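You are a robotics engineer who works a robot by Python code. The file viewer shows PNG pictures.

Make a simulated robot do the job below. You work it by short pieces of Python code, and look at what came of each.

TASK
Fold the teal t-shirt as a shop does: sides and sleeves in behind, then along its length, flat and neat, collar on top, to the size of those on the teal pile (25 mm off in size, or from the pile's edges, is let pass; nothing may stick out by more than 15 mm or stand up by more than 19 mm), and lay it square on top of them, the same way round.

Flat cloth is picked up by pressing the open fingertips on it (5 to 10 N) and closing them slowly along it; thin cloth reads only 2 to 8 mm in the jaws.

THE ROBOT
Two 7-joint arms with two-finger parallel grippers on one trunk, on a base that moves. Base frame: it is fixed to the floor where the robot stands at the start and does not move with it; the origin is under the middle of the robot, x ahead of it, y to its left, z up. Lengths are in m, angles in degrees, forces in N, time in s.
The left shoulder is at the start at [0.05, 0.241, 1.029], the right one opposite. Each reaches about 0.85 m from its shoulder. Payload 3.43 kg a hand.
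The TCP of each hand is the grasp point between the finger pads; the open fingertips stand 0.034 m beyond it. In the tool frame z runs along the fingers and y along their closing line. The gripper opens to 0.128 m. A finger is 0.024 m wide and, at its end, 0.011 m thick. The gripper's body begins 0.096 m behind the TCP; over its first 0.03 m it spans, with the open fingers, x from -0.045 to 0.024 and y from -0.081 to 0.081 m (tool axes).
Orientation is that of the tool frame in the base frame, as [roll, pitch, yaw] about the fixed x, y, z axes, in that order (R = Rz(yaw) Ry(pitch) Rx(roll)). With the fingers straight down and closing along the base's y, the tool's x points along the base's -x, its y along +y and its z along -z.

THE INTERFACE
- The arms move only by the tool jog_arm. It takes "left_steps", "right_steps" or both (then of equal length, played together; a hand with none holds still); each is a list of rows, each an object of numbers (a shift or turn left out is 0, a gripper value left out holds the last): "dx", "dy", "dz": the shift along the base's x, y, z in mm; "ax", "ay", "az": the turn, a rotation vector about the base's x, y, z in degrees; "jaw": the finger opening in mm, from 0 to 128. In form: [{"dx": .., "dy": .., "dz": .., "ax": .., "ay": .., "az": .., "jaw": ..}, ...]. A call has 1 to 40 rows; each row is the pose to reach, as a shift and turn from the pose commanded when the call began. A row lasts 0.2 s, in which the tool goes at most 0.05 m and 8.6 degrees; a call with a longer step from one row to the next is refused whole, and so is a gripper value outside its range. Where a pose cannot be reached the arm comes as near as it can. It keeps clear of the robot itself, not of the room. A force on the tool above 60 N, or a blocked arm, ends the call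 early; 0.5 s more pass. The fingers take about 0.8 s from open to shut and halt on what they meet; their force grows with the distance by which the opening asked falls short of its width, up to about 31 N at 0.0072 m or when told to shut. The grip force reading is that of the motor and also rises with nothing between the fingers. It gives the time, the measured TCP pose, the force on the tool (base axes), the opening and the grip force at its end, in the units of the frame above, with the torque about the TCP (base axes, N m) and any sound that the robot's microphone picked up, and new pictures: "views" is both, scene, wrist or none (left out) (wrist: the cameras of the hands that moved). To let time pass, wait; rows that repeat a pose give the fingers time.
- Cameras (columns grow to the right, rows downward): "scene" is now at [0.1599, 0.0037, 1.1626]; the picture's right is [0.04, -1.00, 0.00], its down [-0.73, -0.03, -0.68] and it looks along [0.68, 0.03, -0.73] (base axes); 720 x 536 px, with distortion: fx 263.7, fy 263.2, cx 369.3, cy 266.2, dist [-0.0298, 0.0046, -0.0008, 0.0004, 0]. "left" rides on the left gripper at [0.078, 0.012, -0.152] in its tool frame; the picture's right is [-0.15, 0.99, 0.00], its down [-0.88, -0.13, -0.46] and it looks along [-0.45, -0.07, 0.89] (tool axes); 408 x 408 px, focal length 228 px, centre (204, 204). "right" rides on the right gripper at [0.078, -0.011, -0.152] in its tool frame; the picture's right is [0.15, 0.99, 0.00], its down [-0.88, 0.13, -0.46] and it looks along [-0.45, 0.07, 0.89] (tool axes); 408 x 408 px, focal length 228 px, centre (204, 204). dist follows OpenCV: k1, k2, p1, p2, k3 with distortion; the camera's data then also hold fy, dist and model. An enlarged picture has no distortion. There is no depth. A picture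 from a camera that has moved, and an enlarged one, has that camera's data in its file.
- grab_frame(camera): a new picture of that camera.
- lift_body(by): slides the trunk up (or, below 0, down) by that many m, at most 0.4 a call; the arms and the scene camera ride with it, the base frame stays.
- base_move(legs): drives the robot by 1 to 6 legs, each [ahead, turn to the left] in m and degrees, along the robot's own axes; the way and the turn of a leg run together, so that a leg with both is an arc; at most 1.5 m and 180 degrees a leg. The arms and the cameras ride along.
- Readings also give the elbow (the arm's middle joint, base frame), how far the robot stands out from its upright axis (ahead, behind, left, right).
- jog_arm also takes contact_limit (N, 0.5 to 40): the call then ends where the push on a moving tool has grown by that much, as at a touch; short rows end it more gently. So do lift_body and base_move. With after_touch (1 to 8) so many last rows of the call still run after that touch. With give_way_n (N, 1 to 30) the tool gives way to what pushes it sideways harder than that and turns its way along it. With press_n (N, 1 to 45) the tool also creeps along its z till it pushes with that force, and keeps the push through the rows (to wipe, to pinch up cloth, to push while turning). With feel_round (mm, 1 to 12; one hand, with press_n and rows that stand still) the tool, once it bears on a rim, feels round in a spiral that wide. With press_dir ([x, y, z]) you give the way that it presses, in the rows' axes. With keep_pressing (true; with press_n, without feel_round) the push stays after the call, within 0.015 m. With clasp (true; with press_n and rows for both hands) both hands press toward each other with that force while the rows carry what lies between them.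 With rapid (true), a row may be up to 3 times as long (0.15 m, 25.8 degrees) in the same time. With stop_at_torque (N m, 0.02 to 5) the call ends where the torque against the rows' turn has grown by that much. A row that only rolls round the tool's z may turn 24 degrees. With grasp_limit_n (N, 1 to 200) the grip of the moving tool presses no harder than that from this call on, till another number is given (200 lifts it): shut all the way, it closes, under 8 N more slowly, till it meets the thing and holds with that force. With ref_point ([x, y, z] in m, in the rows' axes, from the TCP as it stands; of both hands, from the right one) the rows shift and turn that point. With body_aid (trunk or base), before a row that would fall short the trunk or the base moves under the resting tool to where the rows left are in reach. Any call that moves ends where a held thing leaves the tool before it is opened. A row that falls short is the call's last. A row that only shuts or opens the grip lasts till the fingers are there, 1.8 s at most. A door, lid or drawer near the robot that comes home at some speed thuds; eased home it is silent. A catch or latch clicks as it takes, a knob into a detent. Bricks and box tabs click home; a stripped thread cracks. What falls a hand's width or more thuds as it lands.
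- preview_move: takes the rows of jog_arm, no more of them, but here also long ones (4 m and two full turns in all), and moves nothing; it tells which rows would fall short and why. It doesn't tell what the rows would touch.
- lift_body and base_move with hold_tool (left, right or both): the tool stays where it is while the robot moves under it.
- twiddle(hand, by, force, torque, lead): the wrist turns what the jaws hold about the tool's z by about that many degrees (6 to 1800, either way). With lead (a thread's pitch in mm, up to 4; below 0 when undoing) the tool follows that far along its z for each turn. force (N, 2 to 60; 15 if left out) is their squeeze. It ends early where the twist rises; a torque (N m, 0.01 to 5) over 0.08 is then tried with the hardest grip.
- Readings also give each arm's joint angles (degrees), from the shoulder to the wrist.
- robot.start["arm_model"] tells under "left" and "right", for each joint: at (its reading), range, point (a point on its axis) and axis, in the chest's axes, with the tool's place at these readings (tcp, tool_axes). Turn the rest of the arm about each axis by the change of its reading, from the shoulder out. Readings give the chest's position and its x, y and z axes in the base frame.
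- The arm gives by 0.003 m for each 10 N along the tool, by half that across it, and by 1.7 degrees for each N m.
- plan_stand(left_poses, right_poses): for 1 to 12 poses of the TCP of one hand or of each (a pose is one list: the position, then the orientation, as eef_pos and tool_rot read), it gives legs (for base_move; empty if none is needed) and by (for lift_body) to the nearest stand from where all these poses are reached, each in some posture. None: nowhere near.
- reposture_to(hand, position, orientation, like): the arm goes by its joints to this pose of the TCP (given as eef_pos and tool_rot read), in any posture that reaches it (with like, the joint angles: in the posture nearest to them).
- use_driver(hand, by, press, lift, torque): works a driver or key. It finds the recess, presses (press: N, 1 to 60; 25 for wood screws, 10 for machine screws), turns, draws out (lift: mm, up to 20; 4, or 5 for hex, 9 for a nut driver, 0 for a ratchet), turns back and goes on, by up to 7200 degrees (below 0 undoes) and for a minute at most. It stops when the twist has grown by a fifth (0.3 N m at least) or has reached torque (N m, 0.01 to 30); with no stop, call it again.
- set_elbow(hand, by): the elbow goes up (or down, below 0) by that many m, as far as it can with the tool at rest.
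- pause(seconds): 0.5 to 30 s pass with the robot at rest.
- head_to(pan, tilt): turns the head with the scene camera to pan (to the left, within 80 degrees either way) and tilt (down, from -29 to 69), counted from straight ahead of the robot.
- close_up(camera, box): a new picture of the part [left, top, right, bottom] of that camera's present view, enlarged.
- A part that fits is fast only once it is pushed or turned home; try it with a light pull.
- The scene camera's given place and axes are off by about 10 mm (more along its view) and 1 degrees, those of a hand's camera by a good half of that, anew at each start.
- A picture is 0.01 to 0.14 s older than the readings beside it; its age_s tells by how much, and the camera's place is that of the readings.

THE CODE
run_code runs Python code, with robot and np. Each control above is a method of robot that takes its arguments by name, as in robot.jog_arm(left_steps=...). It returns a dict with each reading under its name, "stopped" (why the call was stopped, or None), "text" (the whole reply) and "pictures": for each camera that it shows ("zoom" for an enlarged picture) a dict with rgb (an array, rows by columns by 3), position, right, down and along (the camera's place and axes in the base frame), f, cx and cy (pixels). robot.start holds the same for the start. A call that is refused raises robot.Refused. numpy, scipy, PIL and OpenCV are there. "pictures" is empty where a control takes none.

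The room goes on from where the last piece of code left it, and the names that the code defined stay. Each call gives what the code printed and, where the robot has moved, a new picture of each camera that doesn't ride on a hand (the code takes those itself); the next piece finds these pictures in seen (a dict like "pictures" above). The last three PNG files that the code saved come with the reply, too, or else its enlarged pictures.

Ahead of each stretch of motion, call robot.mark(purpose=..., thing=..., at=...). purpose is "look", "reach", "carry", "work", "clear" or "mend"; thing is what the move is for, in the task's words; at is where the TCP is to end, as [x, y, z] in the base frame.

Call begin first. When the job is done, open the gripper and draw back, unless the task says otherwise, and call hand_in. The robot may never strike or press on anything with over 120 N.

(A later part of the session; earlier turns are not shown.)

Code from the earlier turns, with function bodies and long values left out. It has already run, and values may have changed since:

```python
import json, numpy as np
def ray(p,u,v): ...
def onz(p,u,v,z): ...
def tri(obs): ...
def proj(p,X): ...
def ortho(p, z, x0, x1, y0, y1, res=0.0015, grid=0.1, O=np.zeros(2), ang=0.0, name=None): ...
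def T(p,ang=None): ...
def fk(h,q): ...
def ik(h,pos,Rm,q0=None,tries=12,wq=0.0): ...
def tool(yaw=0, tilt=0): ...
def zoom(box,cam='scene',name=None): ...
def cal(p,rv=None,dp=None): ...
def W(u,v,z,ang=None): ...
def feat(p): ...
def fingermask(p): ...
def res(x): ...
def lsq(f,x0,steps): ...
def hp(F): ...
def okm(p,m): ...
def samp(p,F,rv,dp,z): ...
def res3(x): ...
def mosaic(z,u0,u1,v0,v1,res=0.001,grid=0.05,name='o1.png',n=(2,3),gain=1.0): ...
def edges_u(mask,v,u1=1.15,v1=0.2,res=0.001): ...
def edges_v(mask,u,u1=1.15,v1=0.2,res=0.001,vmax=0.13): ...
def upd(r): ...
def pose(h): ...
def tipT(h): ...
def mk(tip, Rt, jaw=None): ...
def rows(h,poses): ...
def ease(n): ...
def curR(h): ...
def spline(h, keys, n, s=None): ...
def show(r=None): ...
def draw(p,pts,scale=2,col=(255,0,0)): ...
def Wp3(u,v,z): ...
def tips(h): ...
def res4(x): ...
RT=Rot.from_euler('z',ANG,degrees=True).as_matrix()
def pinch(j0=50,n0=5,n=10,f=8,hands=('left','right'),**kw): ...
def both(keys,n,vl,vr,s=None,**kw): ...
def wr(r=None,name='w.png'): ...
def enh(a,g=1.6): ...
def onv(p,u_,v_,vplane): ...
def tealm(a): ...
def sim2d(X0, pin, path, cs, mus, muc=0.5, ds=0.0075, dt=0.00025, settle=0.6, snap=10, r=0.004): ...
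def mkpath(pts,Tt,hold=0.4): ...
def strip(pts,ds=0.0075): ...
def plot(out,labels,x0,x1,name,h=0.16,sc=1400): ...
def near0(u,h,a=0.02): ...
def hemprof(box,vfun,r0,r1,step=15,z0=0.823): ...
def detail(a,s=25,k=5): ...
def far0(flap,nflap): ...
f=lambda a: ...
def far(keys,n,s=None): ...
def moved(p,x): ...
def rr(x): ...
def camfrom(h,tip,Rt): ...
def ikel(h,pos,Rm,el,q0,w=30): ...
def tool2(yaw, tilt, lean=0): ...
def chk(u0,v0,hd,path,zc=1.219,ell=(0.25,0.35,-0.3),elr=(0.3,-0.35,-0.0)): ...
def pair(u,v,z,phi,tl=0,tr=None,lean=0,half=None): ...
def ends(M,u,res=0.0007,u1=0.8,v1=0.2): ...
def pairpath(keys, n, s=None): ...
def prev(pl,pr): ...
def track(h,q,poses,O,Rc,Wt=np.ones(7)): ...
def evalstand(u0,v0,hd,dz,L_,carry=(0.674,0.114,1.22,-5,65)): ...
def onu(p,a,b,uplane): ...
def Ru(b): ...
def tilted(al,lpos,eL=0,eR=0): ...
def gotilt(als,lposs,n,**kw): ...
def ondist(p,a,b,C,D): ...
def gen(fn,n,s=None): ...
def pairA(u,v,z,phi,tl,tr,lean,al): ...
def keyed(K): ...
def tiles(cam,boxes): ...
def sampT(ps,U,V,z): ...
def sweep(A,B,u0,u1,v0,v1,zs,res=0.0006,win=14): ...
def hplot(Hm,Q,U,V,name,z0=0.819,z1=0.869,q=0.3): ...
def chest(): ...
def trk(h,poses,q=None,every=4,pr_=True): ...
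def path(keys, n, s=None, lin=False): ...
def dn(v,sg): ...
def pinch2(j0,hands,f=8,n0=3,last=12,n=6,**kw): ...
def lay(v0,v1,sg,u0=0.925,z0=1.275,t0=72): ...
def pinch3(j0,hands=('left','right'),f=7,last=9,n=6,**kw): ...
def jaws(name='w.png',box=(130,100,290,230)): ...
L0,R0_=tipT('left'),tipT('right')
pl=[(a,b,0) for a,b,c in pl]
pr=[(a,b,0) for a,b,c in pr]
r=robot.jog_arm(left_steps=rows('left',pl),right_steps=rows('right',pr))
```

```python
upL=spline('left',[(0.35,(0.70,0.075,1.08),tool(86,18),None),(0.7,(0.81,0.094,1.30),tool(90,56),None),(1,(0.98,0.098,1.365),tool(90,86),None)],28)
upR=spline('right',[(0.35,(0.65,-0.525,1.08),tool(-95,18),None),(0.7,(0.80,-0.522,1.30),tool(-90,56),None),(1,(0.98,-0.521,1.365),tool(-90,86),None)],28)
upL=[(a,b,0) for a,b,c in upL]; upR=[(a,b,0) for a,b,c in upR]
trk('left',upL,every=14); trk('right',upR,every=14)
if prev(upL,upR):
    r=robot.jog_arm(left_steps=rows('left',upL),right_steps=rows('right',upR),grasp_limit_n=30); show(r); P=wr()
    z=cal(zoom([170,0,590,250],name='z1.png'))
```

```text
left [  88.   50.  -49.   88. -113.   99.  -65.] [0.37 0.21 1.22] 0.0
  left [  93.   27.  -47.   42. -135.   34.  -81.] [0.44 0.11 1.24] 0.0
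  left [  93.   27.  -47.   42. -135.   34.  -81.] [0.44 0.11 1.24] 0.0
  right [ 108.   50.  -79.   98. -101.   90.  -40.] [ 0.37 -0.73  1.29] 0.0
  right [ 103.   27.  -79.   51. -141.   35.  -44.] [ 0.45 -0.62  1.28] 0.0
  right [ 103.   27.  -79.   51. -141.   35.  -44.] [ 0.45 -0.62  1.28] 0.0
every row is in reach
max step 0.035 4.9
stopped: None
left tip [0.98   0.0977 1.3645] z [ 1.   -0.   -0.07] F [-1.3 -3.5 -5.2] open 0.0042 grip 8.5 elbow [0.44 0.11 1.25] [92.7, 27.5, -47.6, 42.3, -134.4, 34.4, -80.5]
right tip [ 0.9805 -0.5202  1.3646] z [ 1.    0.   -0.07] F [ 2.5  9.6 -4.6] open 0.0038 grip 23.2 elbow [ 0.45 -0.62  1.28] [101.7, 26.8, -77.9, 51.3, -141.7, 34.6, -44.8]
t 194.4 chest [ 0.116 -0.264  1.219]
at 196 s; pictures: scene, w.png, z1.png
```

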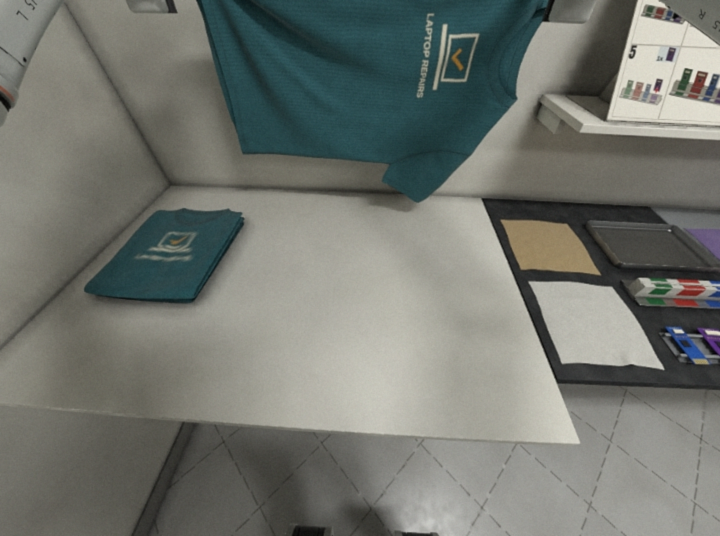

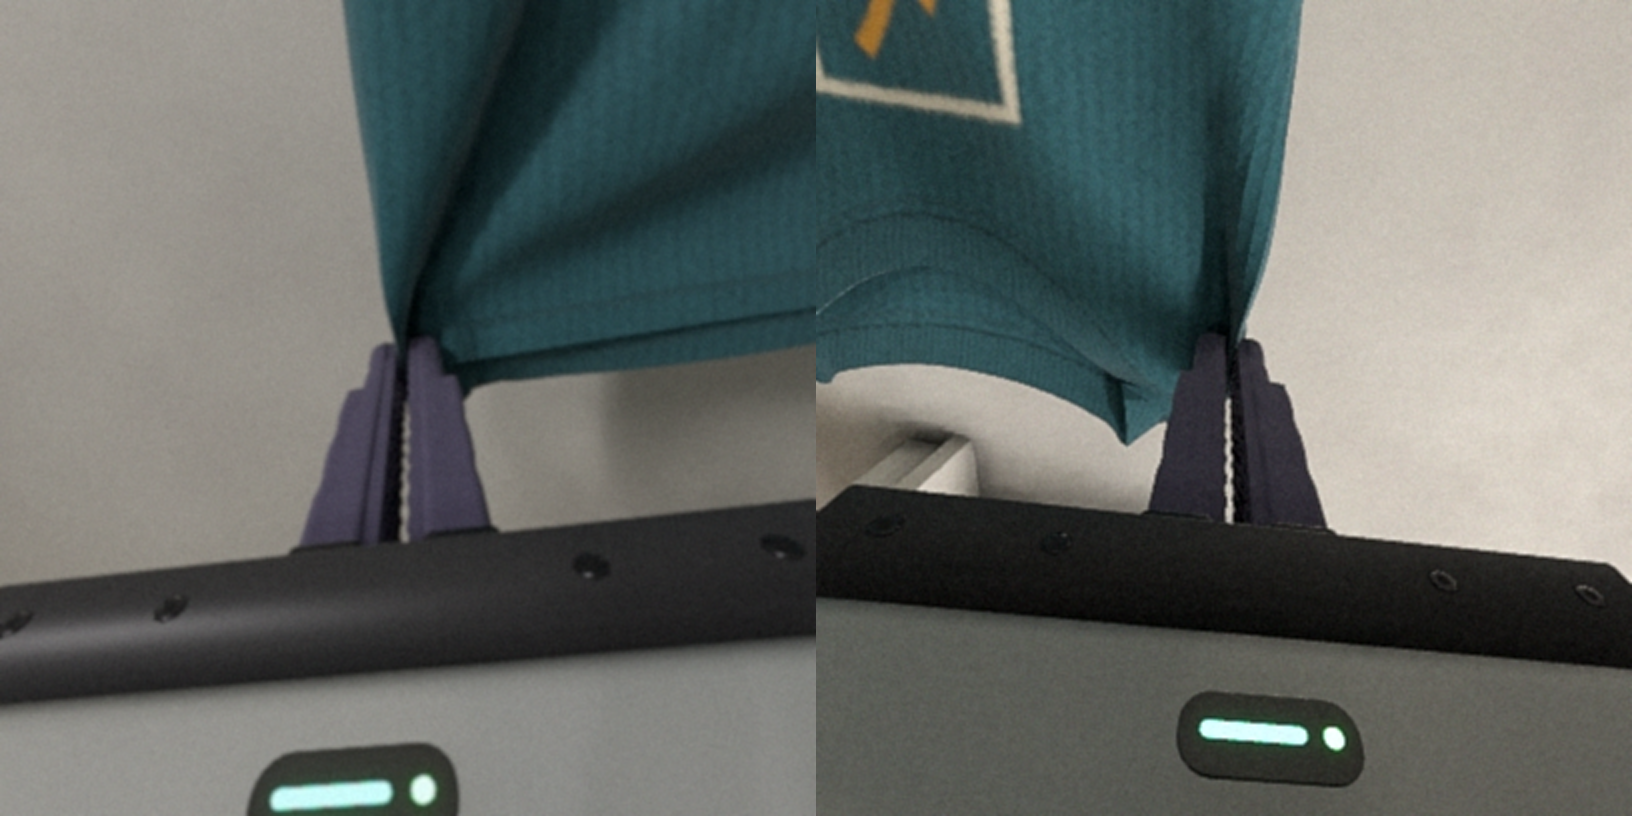

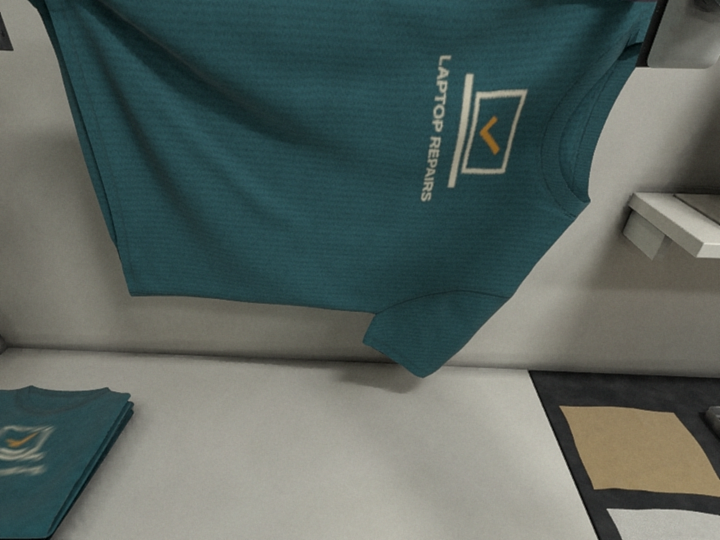

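```python
print('sleeve tip',np.round(onu(z,423,377,0.985),3),'hem corner',np.round(onu(z,131,295,0.985),3))
def lay2(v0,v1,v2,sg):
    K=[(0.98,v0,1.365,86),(0.955,v1,1.32,80),(0.73,v1,1.14,48),(0.50,v1,0.918,10),(0.413,v2,0.834,0)]
    d=np.r_[0,np.cumsum([np.hypot(a[0]-b[0],a[2]-b[2]) for a,b in zip(K[1:],K)])]; d/=d[-1]
    return path([(t,k[:3],tool(sg*90,k[3]),None) for t,k in zip(d,K)],38,lin=True)
pl=lay2(0.098,0.088,0.085,1); pr=lay2(-0.521,-0.531,-0.528,-1)
if prev(pl,pr):
    r=robot.jog_arm(left_steps=rows('left',pl),right_steps=rows('right',pr)); show(r)
raw=mosaic(0.823,0.33,1.05,-0.70,0.30,res=0.001,gain=1.5,n=(2,3))
```

```text
sleeve tip [ 0.985 -0.383  0.881] hem corner [0.985 0.118 1.014]
every row is in reach
max step 0.024 3.0
stopped: None
left tip [0.4136 0.0852 0.8348] z [ 0.  0. -1.] F [ 1.9 -0.4 -0.5] open 0.0042 grip 8.2 elbow [0.2  0.28 1.18] [40.0, 83.5, -63.3, 130.1, -109.4, 76.0, -42.7]
right tip [ 0.4129 -0.5284  0.835 ] z [ 0.   -0.01 -1.  ] F [ 3.6 10.5  1.5] open 0.0038 grip 23.8 elbow [ 0.29 -0.79  1.18] [75.0, 70.2, -101.0, 135.0, -112.1, 76.6, -21.7]
t 205.1 chest [ 0.116 -0.264  1.219]
at 205 s; pictures: scene, o1.png
```

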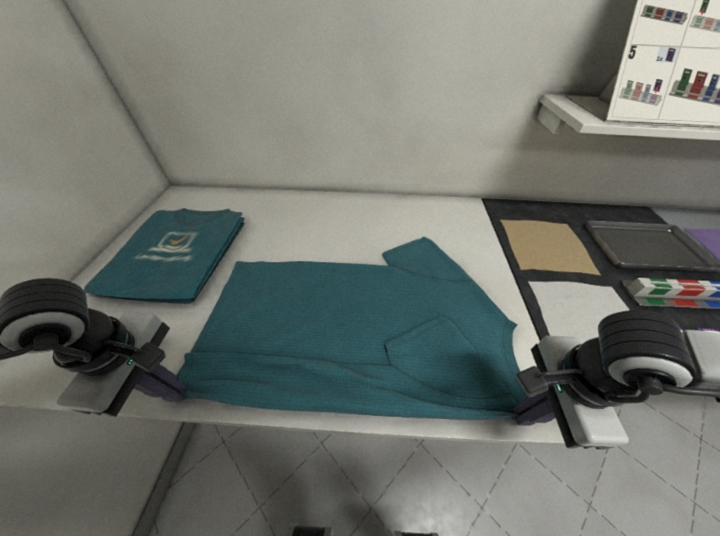

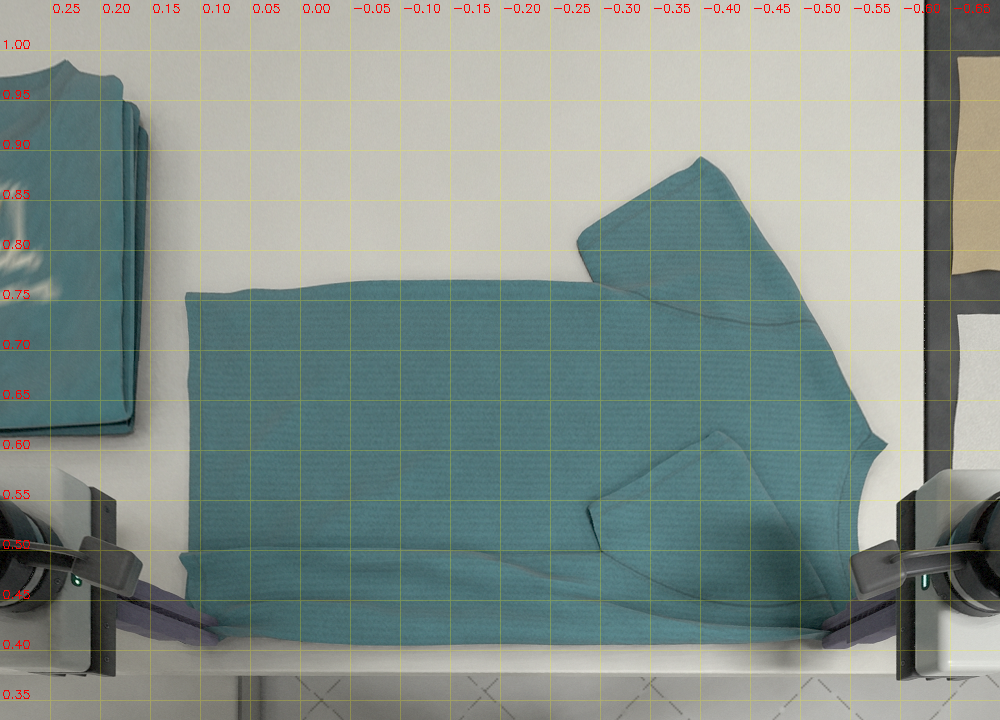

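```python
show()
def leave(h,keys,n,j=20):
    p=[mk(tipT(h),curR(h),j)]+spline(h,keys,n); return [(a,b,max(c,j)) for a,b,c in p]
pl=leave('left',[(0.28,(0.412,0.09,0.885),tool(90,0),32),(1,(0.733,0.098,0.872),tool2(90,0,8),42)],18)
pr=leave('right',[(0.28,(0.42,-0.53,0.885),tool(-84,2),32),(0.65,(0.66,-0.47,0.91),tool(-42,14),44),(1,(0.862,-0.397,0.875),tool(0,30),44)],18)
trk('left',pl,every=9); trk('right',pr,every=9)
print(robot.preview_move(left_steps=rows('left',[mk((0.734,0.095,0.819),tool2(90,0,8))]),right_steps=rows('right',[mk((0.877,-0.395,0.823),tool(0,30))]))['text'])
ok=prev(pl,pr)
```

```text
left tip [0.4136 0.0852 0.8348] z [ 0.  0. -1.] F [ 1.9 -0.4 -0.5] open 0.0042 grip 8.2 elbow [0.2  0.28 1.18] [40.0, 83.5, -63.3, 130.1, -109.4, 76.0, -42.7]
right tip [ 0.4129 -0.5284  0.835 ] z [ 0.   -0.01 -1.  ] F [ 3.6 10.5  1.5] open 0.0038 grip 23.8 elbow [ 0.29 -0.79  1.18] [75.0, 70.2, -101.0, 135.0, -112.1, 76.6, -21.7]
t 205.1 chest [ 0.116 -0.264  1.219]
  left [  46.   83.  -58.  130. -102.   85.  -44.] [0.21 0.28 1.19] 0.0
  left [  70.   34.  -64.   57. -119.   95.  -72.] [0.42 0.14 1.14] 0.0
  left [  73.   28.  -65.   44. -121.   92.  -78.] [0.44 0.11 1.14] 0.0
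  right [  84.   65.  -95.  131. -105.   82.  -45.] [ 0.32 -0.78  1.2 ] 0.0
  right [  83.   15.  -97.   52. -111.   57. -130.] [ 0.47 -0.57  1.18] 0.0
  right [  82.   11.  -97.   45. -110.   54. -138.] [ 0.47 -0.54  1.17] 0.0
every row is in reach
every row is in reach
max step 0.059 8.3
at 205 s; pictures: scene
```

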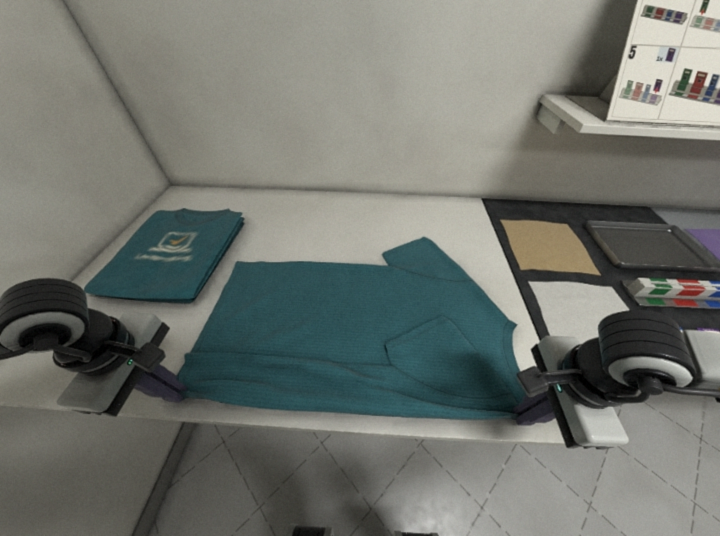

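```python
pl=leave('left',[(0.22,(0.412,0.09,0.885),tool(90,0),32),(1,(0.733,0.098,0.872),tool2(90,0,6),42)],23)
pr=leave('right',[(0.22,(0.42,-0.53,0.885),tool(-84,2),32),(0.6,(0.65,-0.47,0.91),tool(-44,14),44),(1,(0.862,-0.397,0.875),tool(0,30),44)],23)
if prev(pl,pr):
    robot.mark(purpose='reach',thing='teal t-shirt, far sleeve and side',at=[float(x) for x in pr[-1][0]])
    r=robot.jog_arm(left_steps=rows('left',pl),right_steps=rows('right',pr)); show(r)
raw=mosaic(0.822,0.36,0.94,-0.66,0.20,res=0.0007,gain=1.5,n=(2,4),grid=0.05); P=wr()
```

```text
every row is in reach
max step 0.043 6.1
stopped: None
left tip [0.7328 0.0981 0.8714] z [-0.    0.1  -0.99] F [0.9 0.1 0.1] open 0.0423 grip 0.1 elbow [0.44 0.11 1.14] [73.0, 28.1, -64.1, 43.1, -118.7, 92.0, -79.1]
right tip [ 0.8617 -0.397   0.8746] z [ 0.5  -0.   -0.87] F [-0.2  2.9 -1.6] open 0.043 grip 0.1 elbow [ 0.47 -0.54  1.17] [81.8, 11.3, -97.5, 44.3, -109.2, 54.2, -137.6]
t 216.1 chest [ 0.116 -0.264  1.218]
at 216 s; pictures: scene, o1.png, w.png
```

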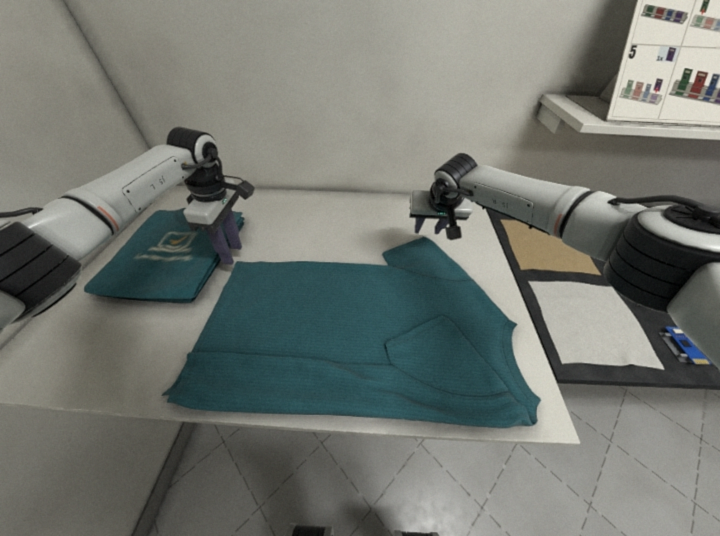

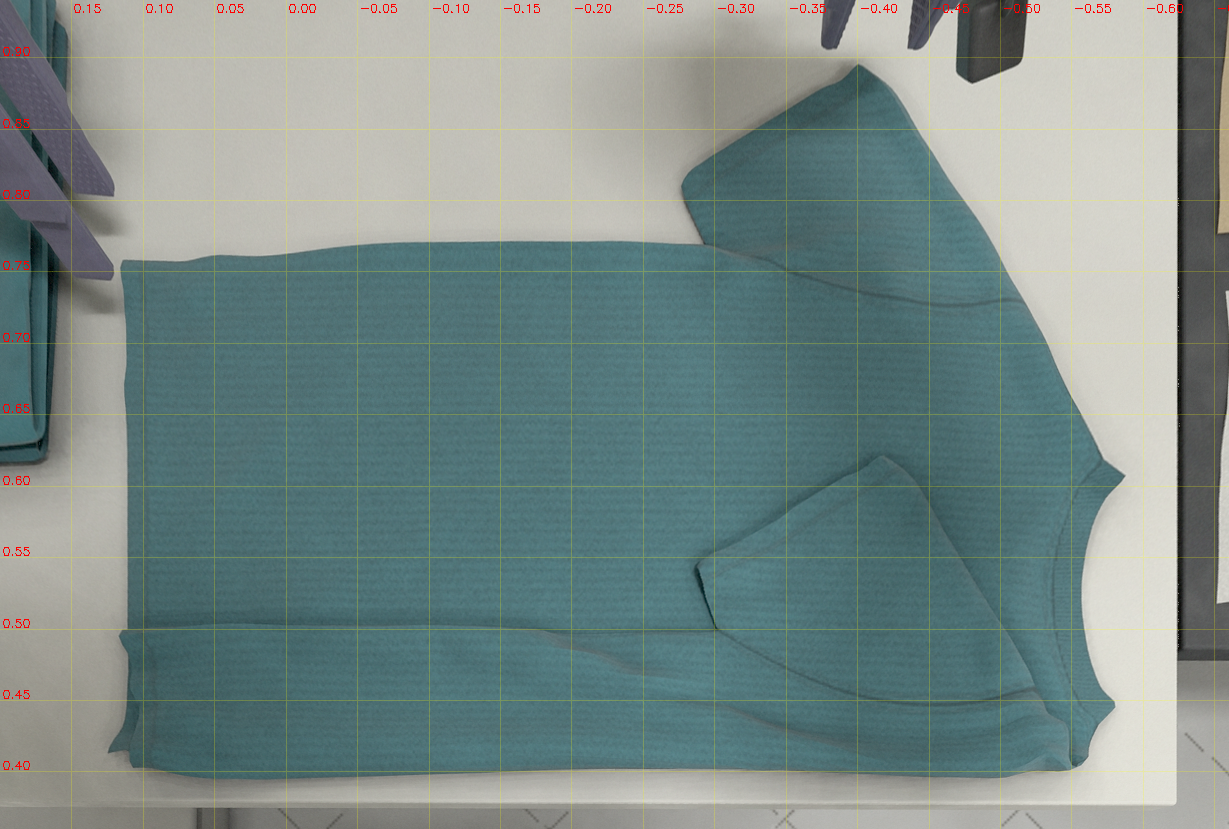

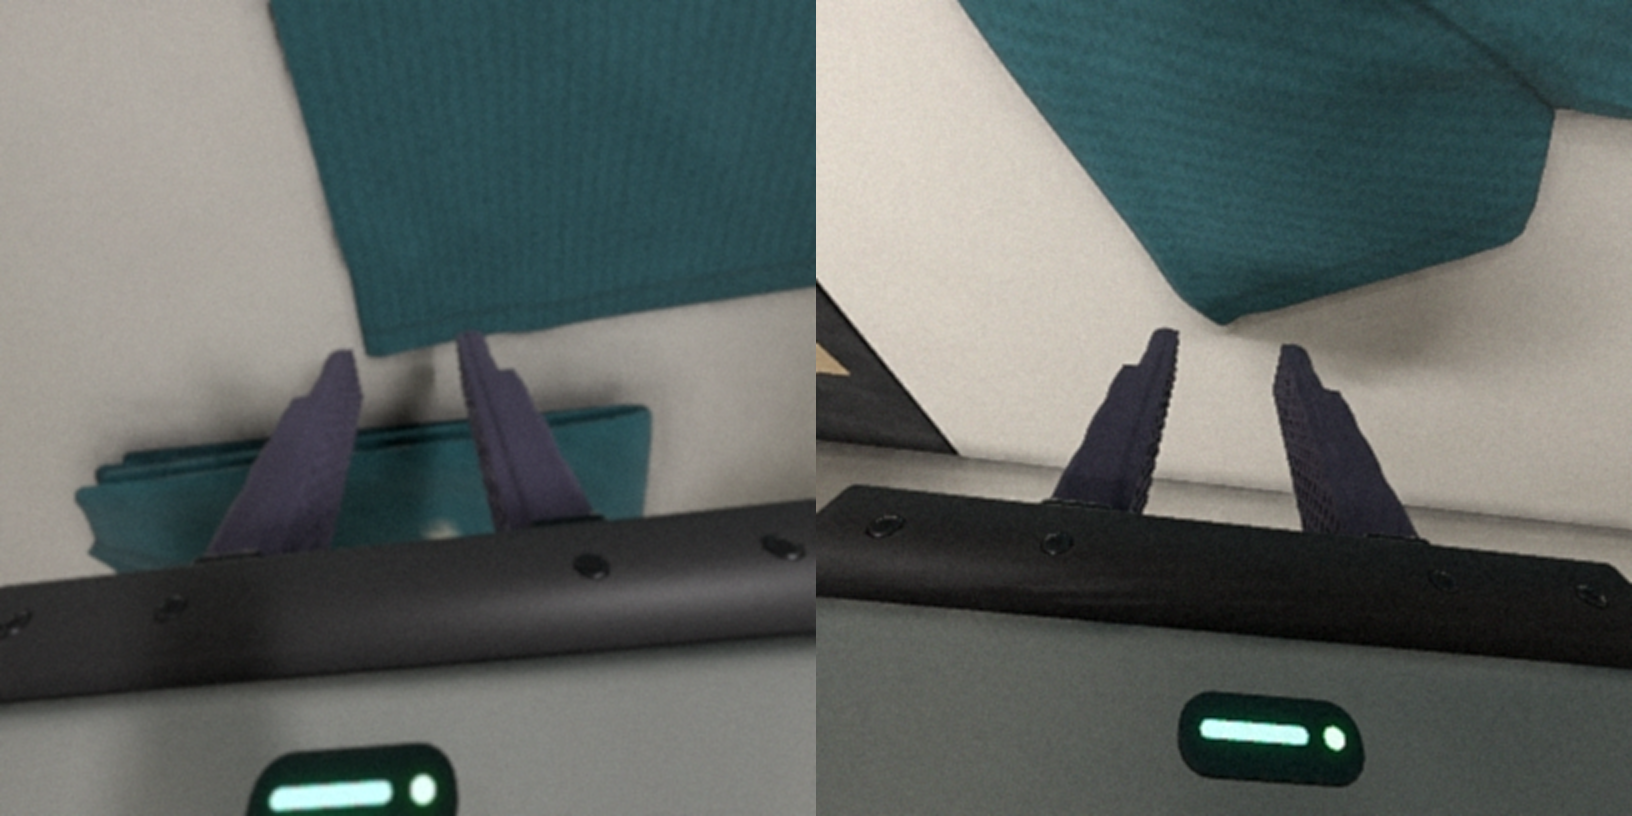

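```python
s=cal(zoom([375,225,455,285],name='z1.png')); s2=cal(zoom([200,240,280,300]))
def backp(p,u,v,z=0.822): return proj(p,W(u,v,z))
for nm,uv,cam,px,sc in [('tip',(0.894,-0.401),'right',((1224-816)/2,325/2),s),('armpit',(0.768,-0.293),'right',((1554-816)/2,108/2),s),('hemc',(0.757,0.115),'left',(368/2,356/2),s2)]:
    a=np.ravel(backp(sc,*uv)); X,e=tri([(sc,a[0],a[1]),(P[cam],px[0]-.25,px[1]-.25)]); print(nm,T(X).round(3),e,'wrist on z',T(onz(P[cam],px[0]-.25,px[1]-.25,0.821)).round(3))
z=zoom([330,330,560,440],name='z2.png')
z=zoom([150,335,290,425],name='z3.png')
```

```text
tip [ 0.881 -0.399  0.831] [0.0021, 0.0021] wrist on z [ 0.888 -0.399  0.821]
armpit [ 0.767 -0.296  0.817] [0.0045, 0.0045] wrist on z [ 0.762 -0.302  0.821]
hemc [0.756 0.112 0.823] [0.0019, 0.0019] wrist on z [0.757 0.111 0.821]
at 216 s; pictures: z1.png, z2.png, z3.png
```

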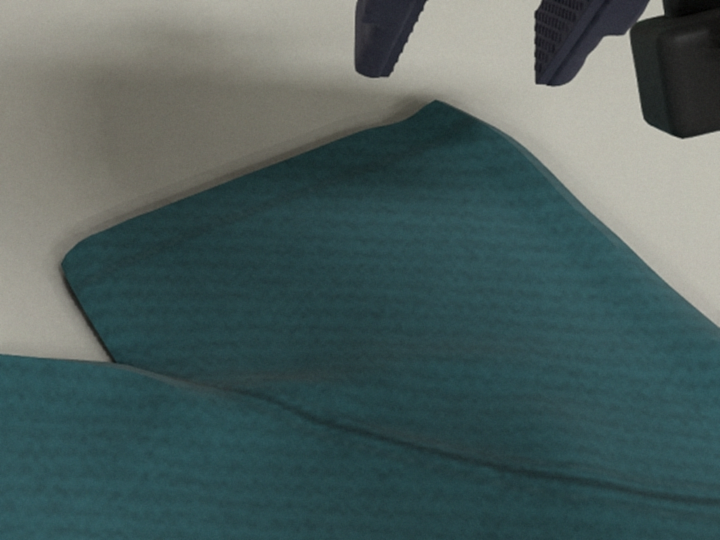

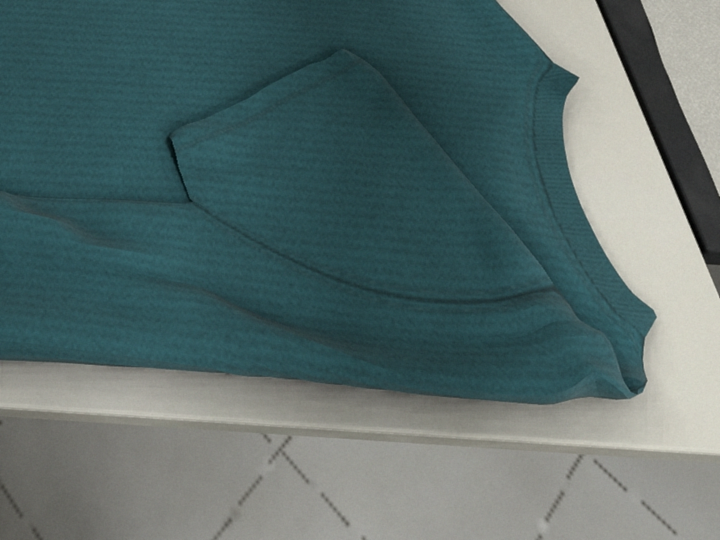

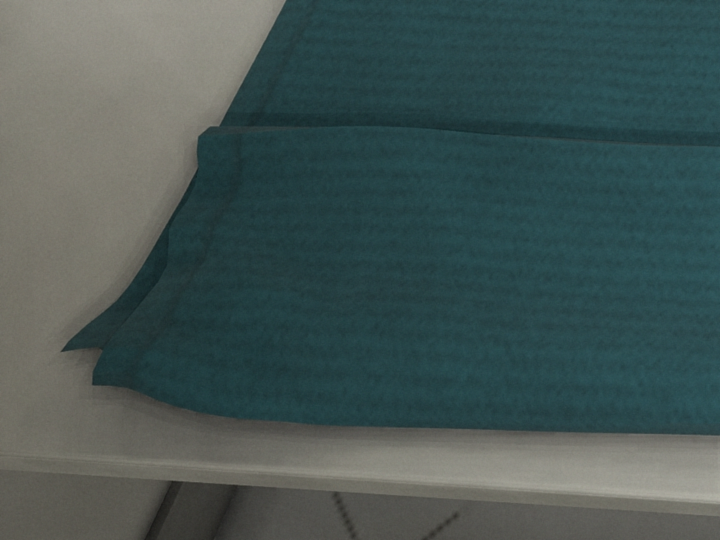

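```python
pl=spline('left',[(1,(0.733,0.094,0.826),tool2(90,0,5),42)],4); pr=spline('right',[(1,(0.867,-0.395,0.831),tool(0,30),46)],4)
r=robot.jog_arm(left_steps=rows('left',pl),right_steps=rows('right',pr)); show(r)
def pinch4(spec,f=5,n=6,last=12,n0=3):
    # spec: hand -> (j0, shift in table frame (m) over the closing)
    kw={}
    for h,(j0,sh) in spec.items():
        sh=RT@np.array(sh,float)*1000; rw=[dict(jaw=float(j0))]*n0
        js=list(np.linspace(j0,last,n+1)[1:])+[0,0,0]
        for j in js:
            k=min(1,(j0-j)/(j0-5)); rw.append(dict(jaw=float(j),dx=float(sh[0]*k),dy=float(sh[1]*k)))
        kw[h+'_steps']=rw
    r=robot.jog_arm(**kw,press_n=f,press_dir=[0,0,-1],grasp_limit_n=200); show(r); return r
r=pinch4({'left':(42,(-0.017,0,0)),'right':(46,(0,0,0))})
jaws()
```

```text
stopped: None
left tip [0.7324 0.0944 0.8258] z [ 0.01  0.09 -1.  ] F [ 2.1 -1.2 -0.1] open 0.0423 grip 0.1 elbow [0.43 0.1  1.13] [69.4, 26.5, -64.8, 39.8, -118.9, 86.2, -79.8]
right tip [ 0.8668 -0.395   0.8311] z [ 0.5   0.   -0.87] F [-0.6  2.3 -0.9] open 0.0451 grip 0.0 elbow [ 0.47 -0.52  1.15] [77.0, 6.7, -97.5, 34.7, -108.9, 49.0, -141.4]
t 217.5 chest [ 0.116 -0.264  1.218]
stopped: None
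left tip [0.7161 0.0941 0.8227] z [ 0.01  0.09 -1.  ] F [ 4.4 -0.6  3.9] open 0.0042 grip 10.7 elbow [0.42 0.12 1.12] [66.9, 30.7, -64.6, 48.3, -118.2, 87.1, -76.2]
right tip [ 0.8676 -0.3945  0.8273] z [ 0.51  0.   -0.86] F [-1.2  2.4  4.4] open 0.0038 grip 11.8 elbow [ 0.47 -0.52  1.14] [76.4, 6.2, -97.8, 33.8, -109.2, 47.9, -141.8]
t 220.3 chest [ 0.115 -0.264  1.218]
at 220 s; pictures: scene, w.png
```

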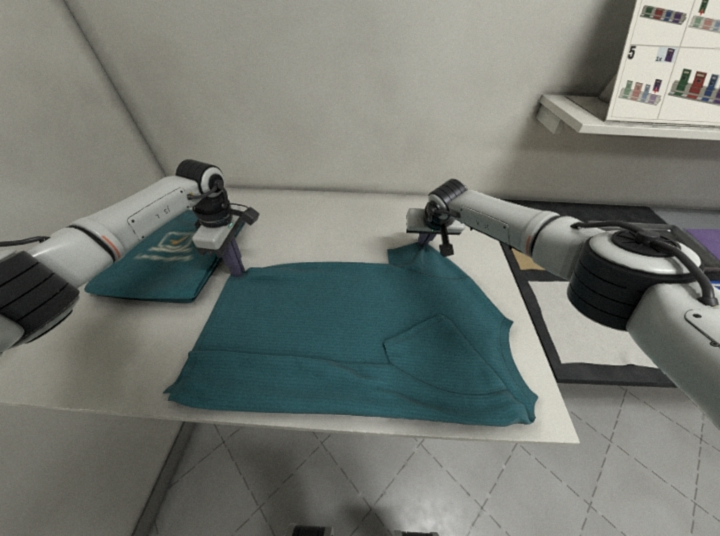

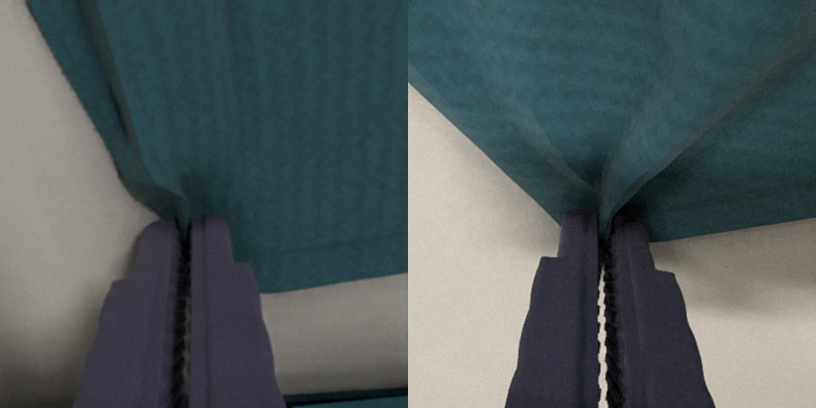

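```python
pl=spline('left',[(0.25,(0.700,0.096,0.851),tool2(90,10,4),None),(0.5,(0.674,0.098,0.866),tool2(90,22,3),None),(0.75,(0.650,0.098,0.857),tool2(90,34,1),None),(1,(0.634,0.096,0.840),tool2(90,45,0),None)],24)
pr=spline('right',[(0.25,(0.778,-0.396,0.925),tool(0,30),None),(0.5,(0.682,-0.398,0.998),tool(0,32),None),(0.75,(0.590,-0.398,0.938),tool(0,36),None),(1,(0.512,-0.397,0.860),tool(0,40),None)],24)
trk('left',pl,every=12); trk('right',pr,every=12)
if prev(pl,pr):
    robot.mark(purpose='work',thing='teal t-shirt, far sleeve and side',at=[float(x) for x in pr[-1][0]])
    r=robot.jog_arm(left_steps=rows('left',pl),right_steps=rows('right',pr)); show(r)
raw=mosaic(0.826,0.36,0.80,-0.66,0.20,res=0.0007,gain=1.5,n=(2,4),grid=0.05); P=wr()
```

```text
left [  53.   58.  -59.   97. -124.   74.  -54.] [0.31 0.23 1.12] 0.0
  left [  29.   74.  -59.  116. -159.   44.  -24.] [0.22 0.27 1.13] 0.0
  left [  29.   74.  -59.  116. -159.   44.  -24.] [0.22 0.27 1.13] 0.0
  right [  98.   37.  -98.  109. -116.   76. -103.] [ 0.42 -0.68  1.25] 0.0
  right [  77.   37. -118.  139. -162.   91.  -66.] [ 0.42 -0.67  1.15] 0.0
  right [  77.   37. -118.  139. -162.   91.  -66.] [ 0.42 -0.67  1.15] 0.0
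every row is in reach
max step 0.027 2.5
stopped: None
left tip [0.634  0.0961 0.8362] z [ 0.7   0.   -0.71] F [-0.2 -2.6 -2.5] open 0.0038 grip 10.5 elbow [0.22 0.27 1.13] [29.1, 73.4, -59.4, 115.6, -159.9, 43.7, -23.7]
right tip [ 0.5111 -0.3973  0.8556] z [ 0.63  0.   -0.77] F [-1.5  3.1 -1.2] open 0.0038 grip 11.8 elbow [ 0.42 -0.68  1.15] [76.2, 37.1, -117.6, 138.2, -161.9, 90.5, -66.3]
t 225.5 chest [ 0.116 -0.264  1.219]
at 226 s; pictures: scene, o1.png, w.png
```

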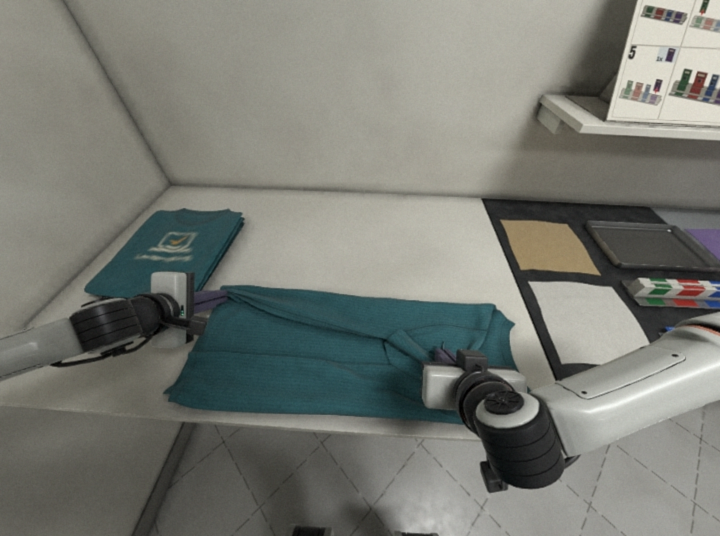

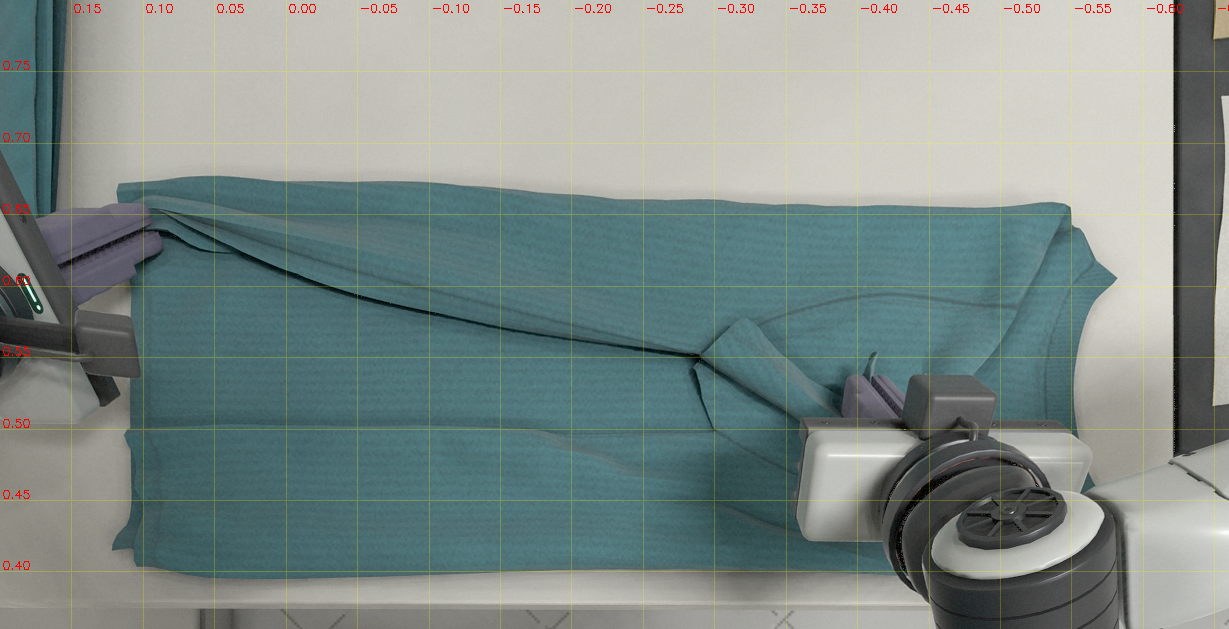

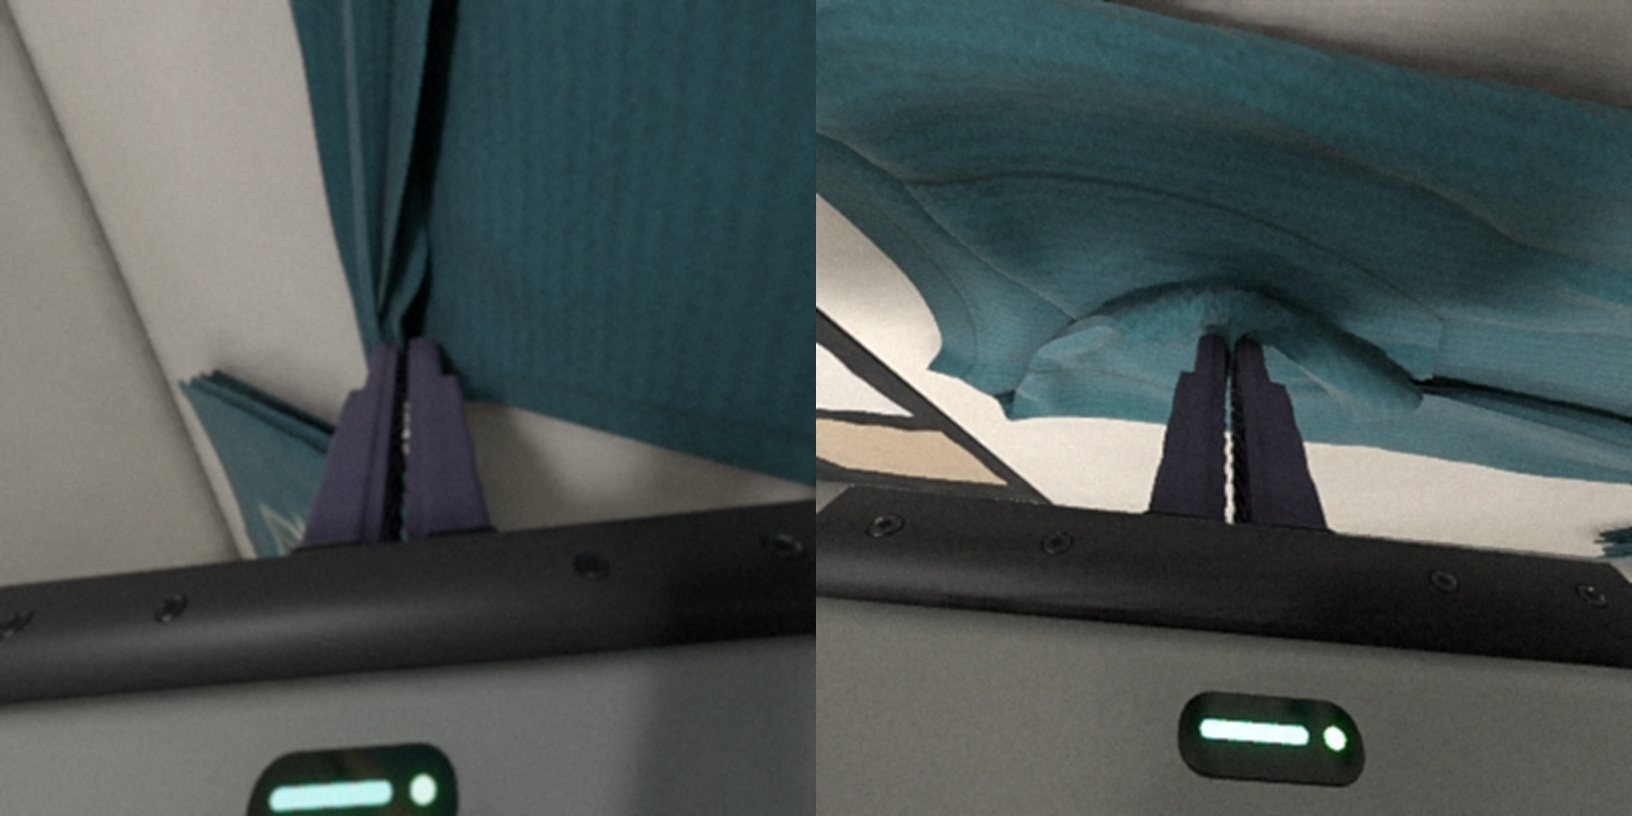

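```python
pr=spline('right',[(0.22,(0.59,-0.396,0.935),tool(0,37),None),(0.42,(0.662,-0.395,0.985),tool(0,34),None),(0.53,(0.688,-0.394,0.964),tool(0,34),None),(0.62,(0.662,-0.394,0.968),tool(0,35),None),(0.8,(0.60,-0.394,0.919),tool(0,38),None),(1,(0.538,-0.393,0.858),tool(0,40),None)],24)
print(robot.preview_move(right_steps=rows('right',pr))['text'])
robot.mark(purpose='mend',thing='teal t-shirt, far sleeve',at=[float(x) for x in pr[-1][0]])
r=robot.jog_arm(right_steps=rows('right',pr)); show(r)
raw=mosaic(0.828,0.36,0.80,-0.66,0.20,res=0.0007,gain=1.5,n=(2,4),grid=0.05); P=wr()
```

```text
every row is in reach
stopped: None
left tip [0.634  0.0961 0.8362] z [ 0.7   0.   -0.71] F [ 0.3 -2.2 -3. ] open 0.0038 grip 10.7 elbow [0.22 0.27 1.13] [29.2, 73.5, -59.4, 115.8, -159.5, 43.8, -23.9]
right tip [ 0.5384 -0.3935  0.8581] z [ 0.64  0.   -0.77] F [-2.5  3.  -2.3] open 0.0038 grip 12.1 elbow [ 0.42 -0.68  1.15] [77.5, 37.2, -115.5, 134.5, -159.7, 87.2, -69.5]
t 231.5 chest [ 0.116 -0.264  1.218]
at 231 s; pictures: scene, o1.png, w.png
```

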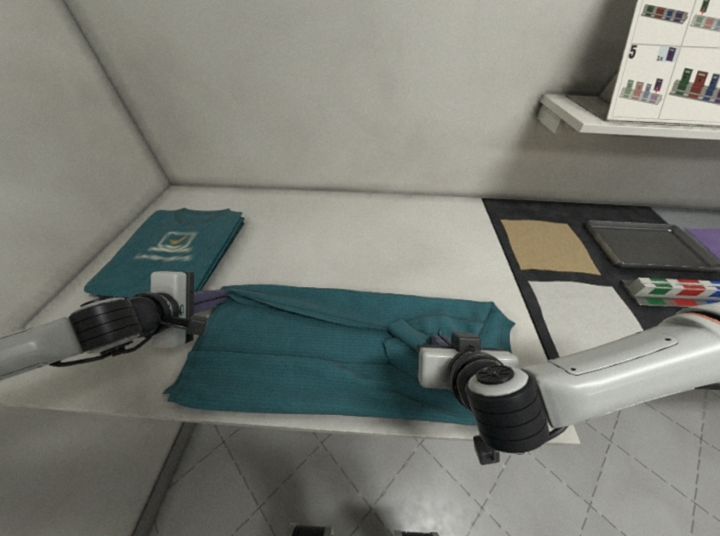

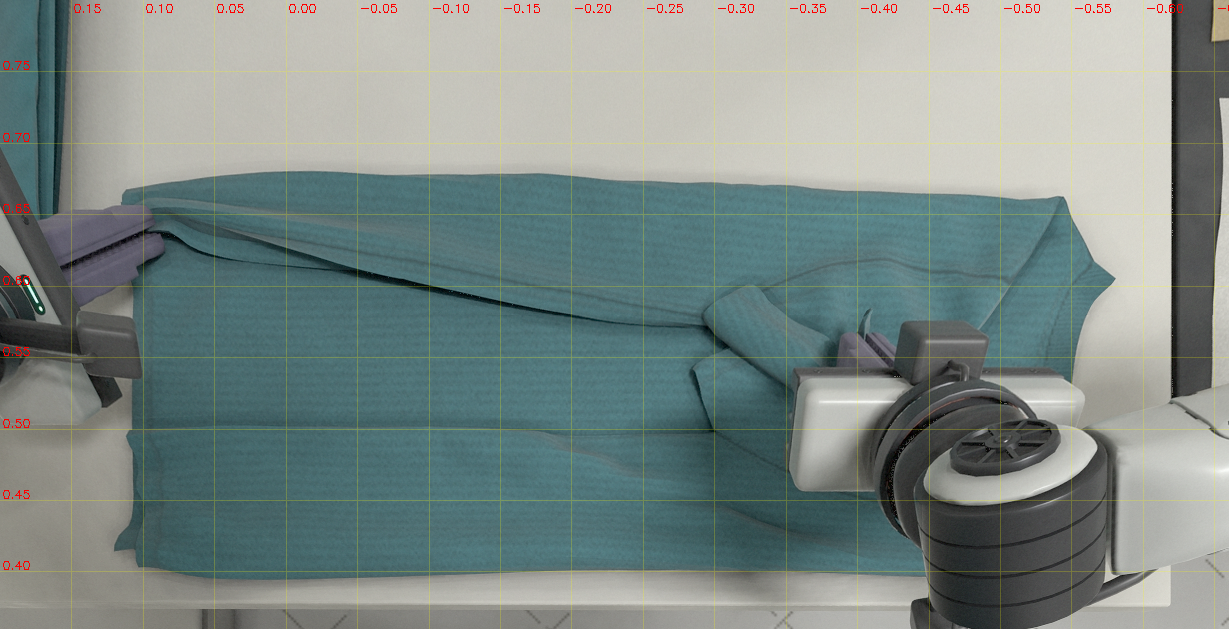

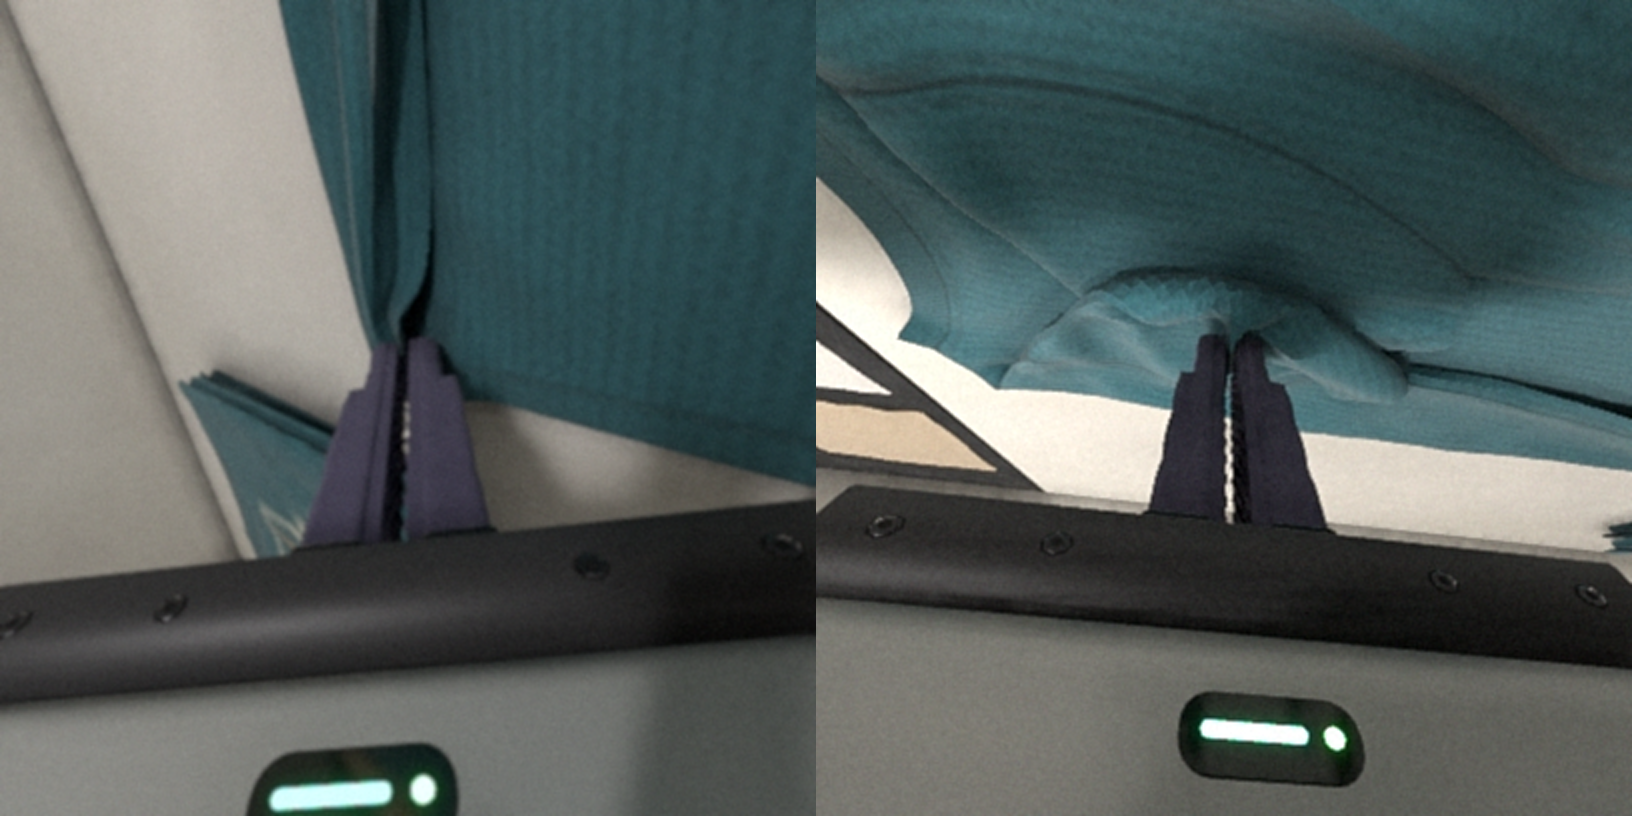

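```python
L0=tipT('left')
pl=[mk(L0+[0,0,0.003],curR('left'),15)]*3+[(a,b,18) for a,b,c in path([(0,L0+[0,0,0.003],curR('left'),None),(0.5,(0.595,0.098,0.85),tool(90,40),None),(1,(0.56,0.11,0.89),tool(85,30),None)],7)]
pr=[mk(tipT('right'),curR('right'),30)]*10
robot.mark(purpose='clear',thing='teal t-shirt, far side',at=[float(x) for x in pl[-1][0]])
if prev(pl,pr):
    r=robot.jog_arm(left_steps=rows('left',pl),right_steps=rows('right',pr)); show(r)
raw=mosaic(0.828,0.36,0.80,-0.66,0.20,res=0.0007,gain=1.5,n=(2,4),grid=0.05); P=wr()
```

```text
every row is in reach
max step 0.017 3.8
stopped: None
left tip [0.5592 0.1102 0.89  ] z [ 0.5   0.   -0.86] F [ 1.  -1.1 -1.6] open 0.0178 grip 0.1 elbow [0.19 0.29 1.2 ] [36.5, 86.7, -55.6, 127.5, -127.9, 55.5, -44.1]
right tip [ 0.5385 -0.3933  0.8578] z [ 0.65  0.   -0.76] F [-2.5  3.  -2.7] open 0.0297 grip 0.1 elbow [ 0.42 -0.68  1.15] [77.3, 37.1, -115.8, 134.6, -160.7, 87.5, -69.2]
t 234.1 chest [ 0.116 -0.264  1.218]
at 234 s; pictures: scene, o1.png, w.png
```

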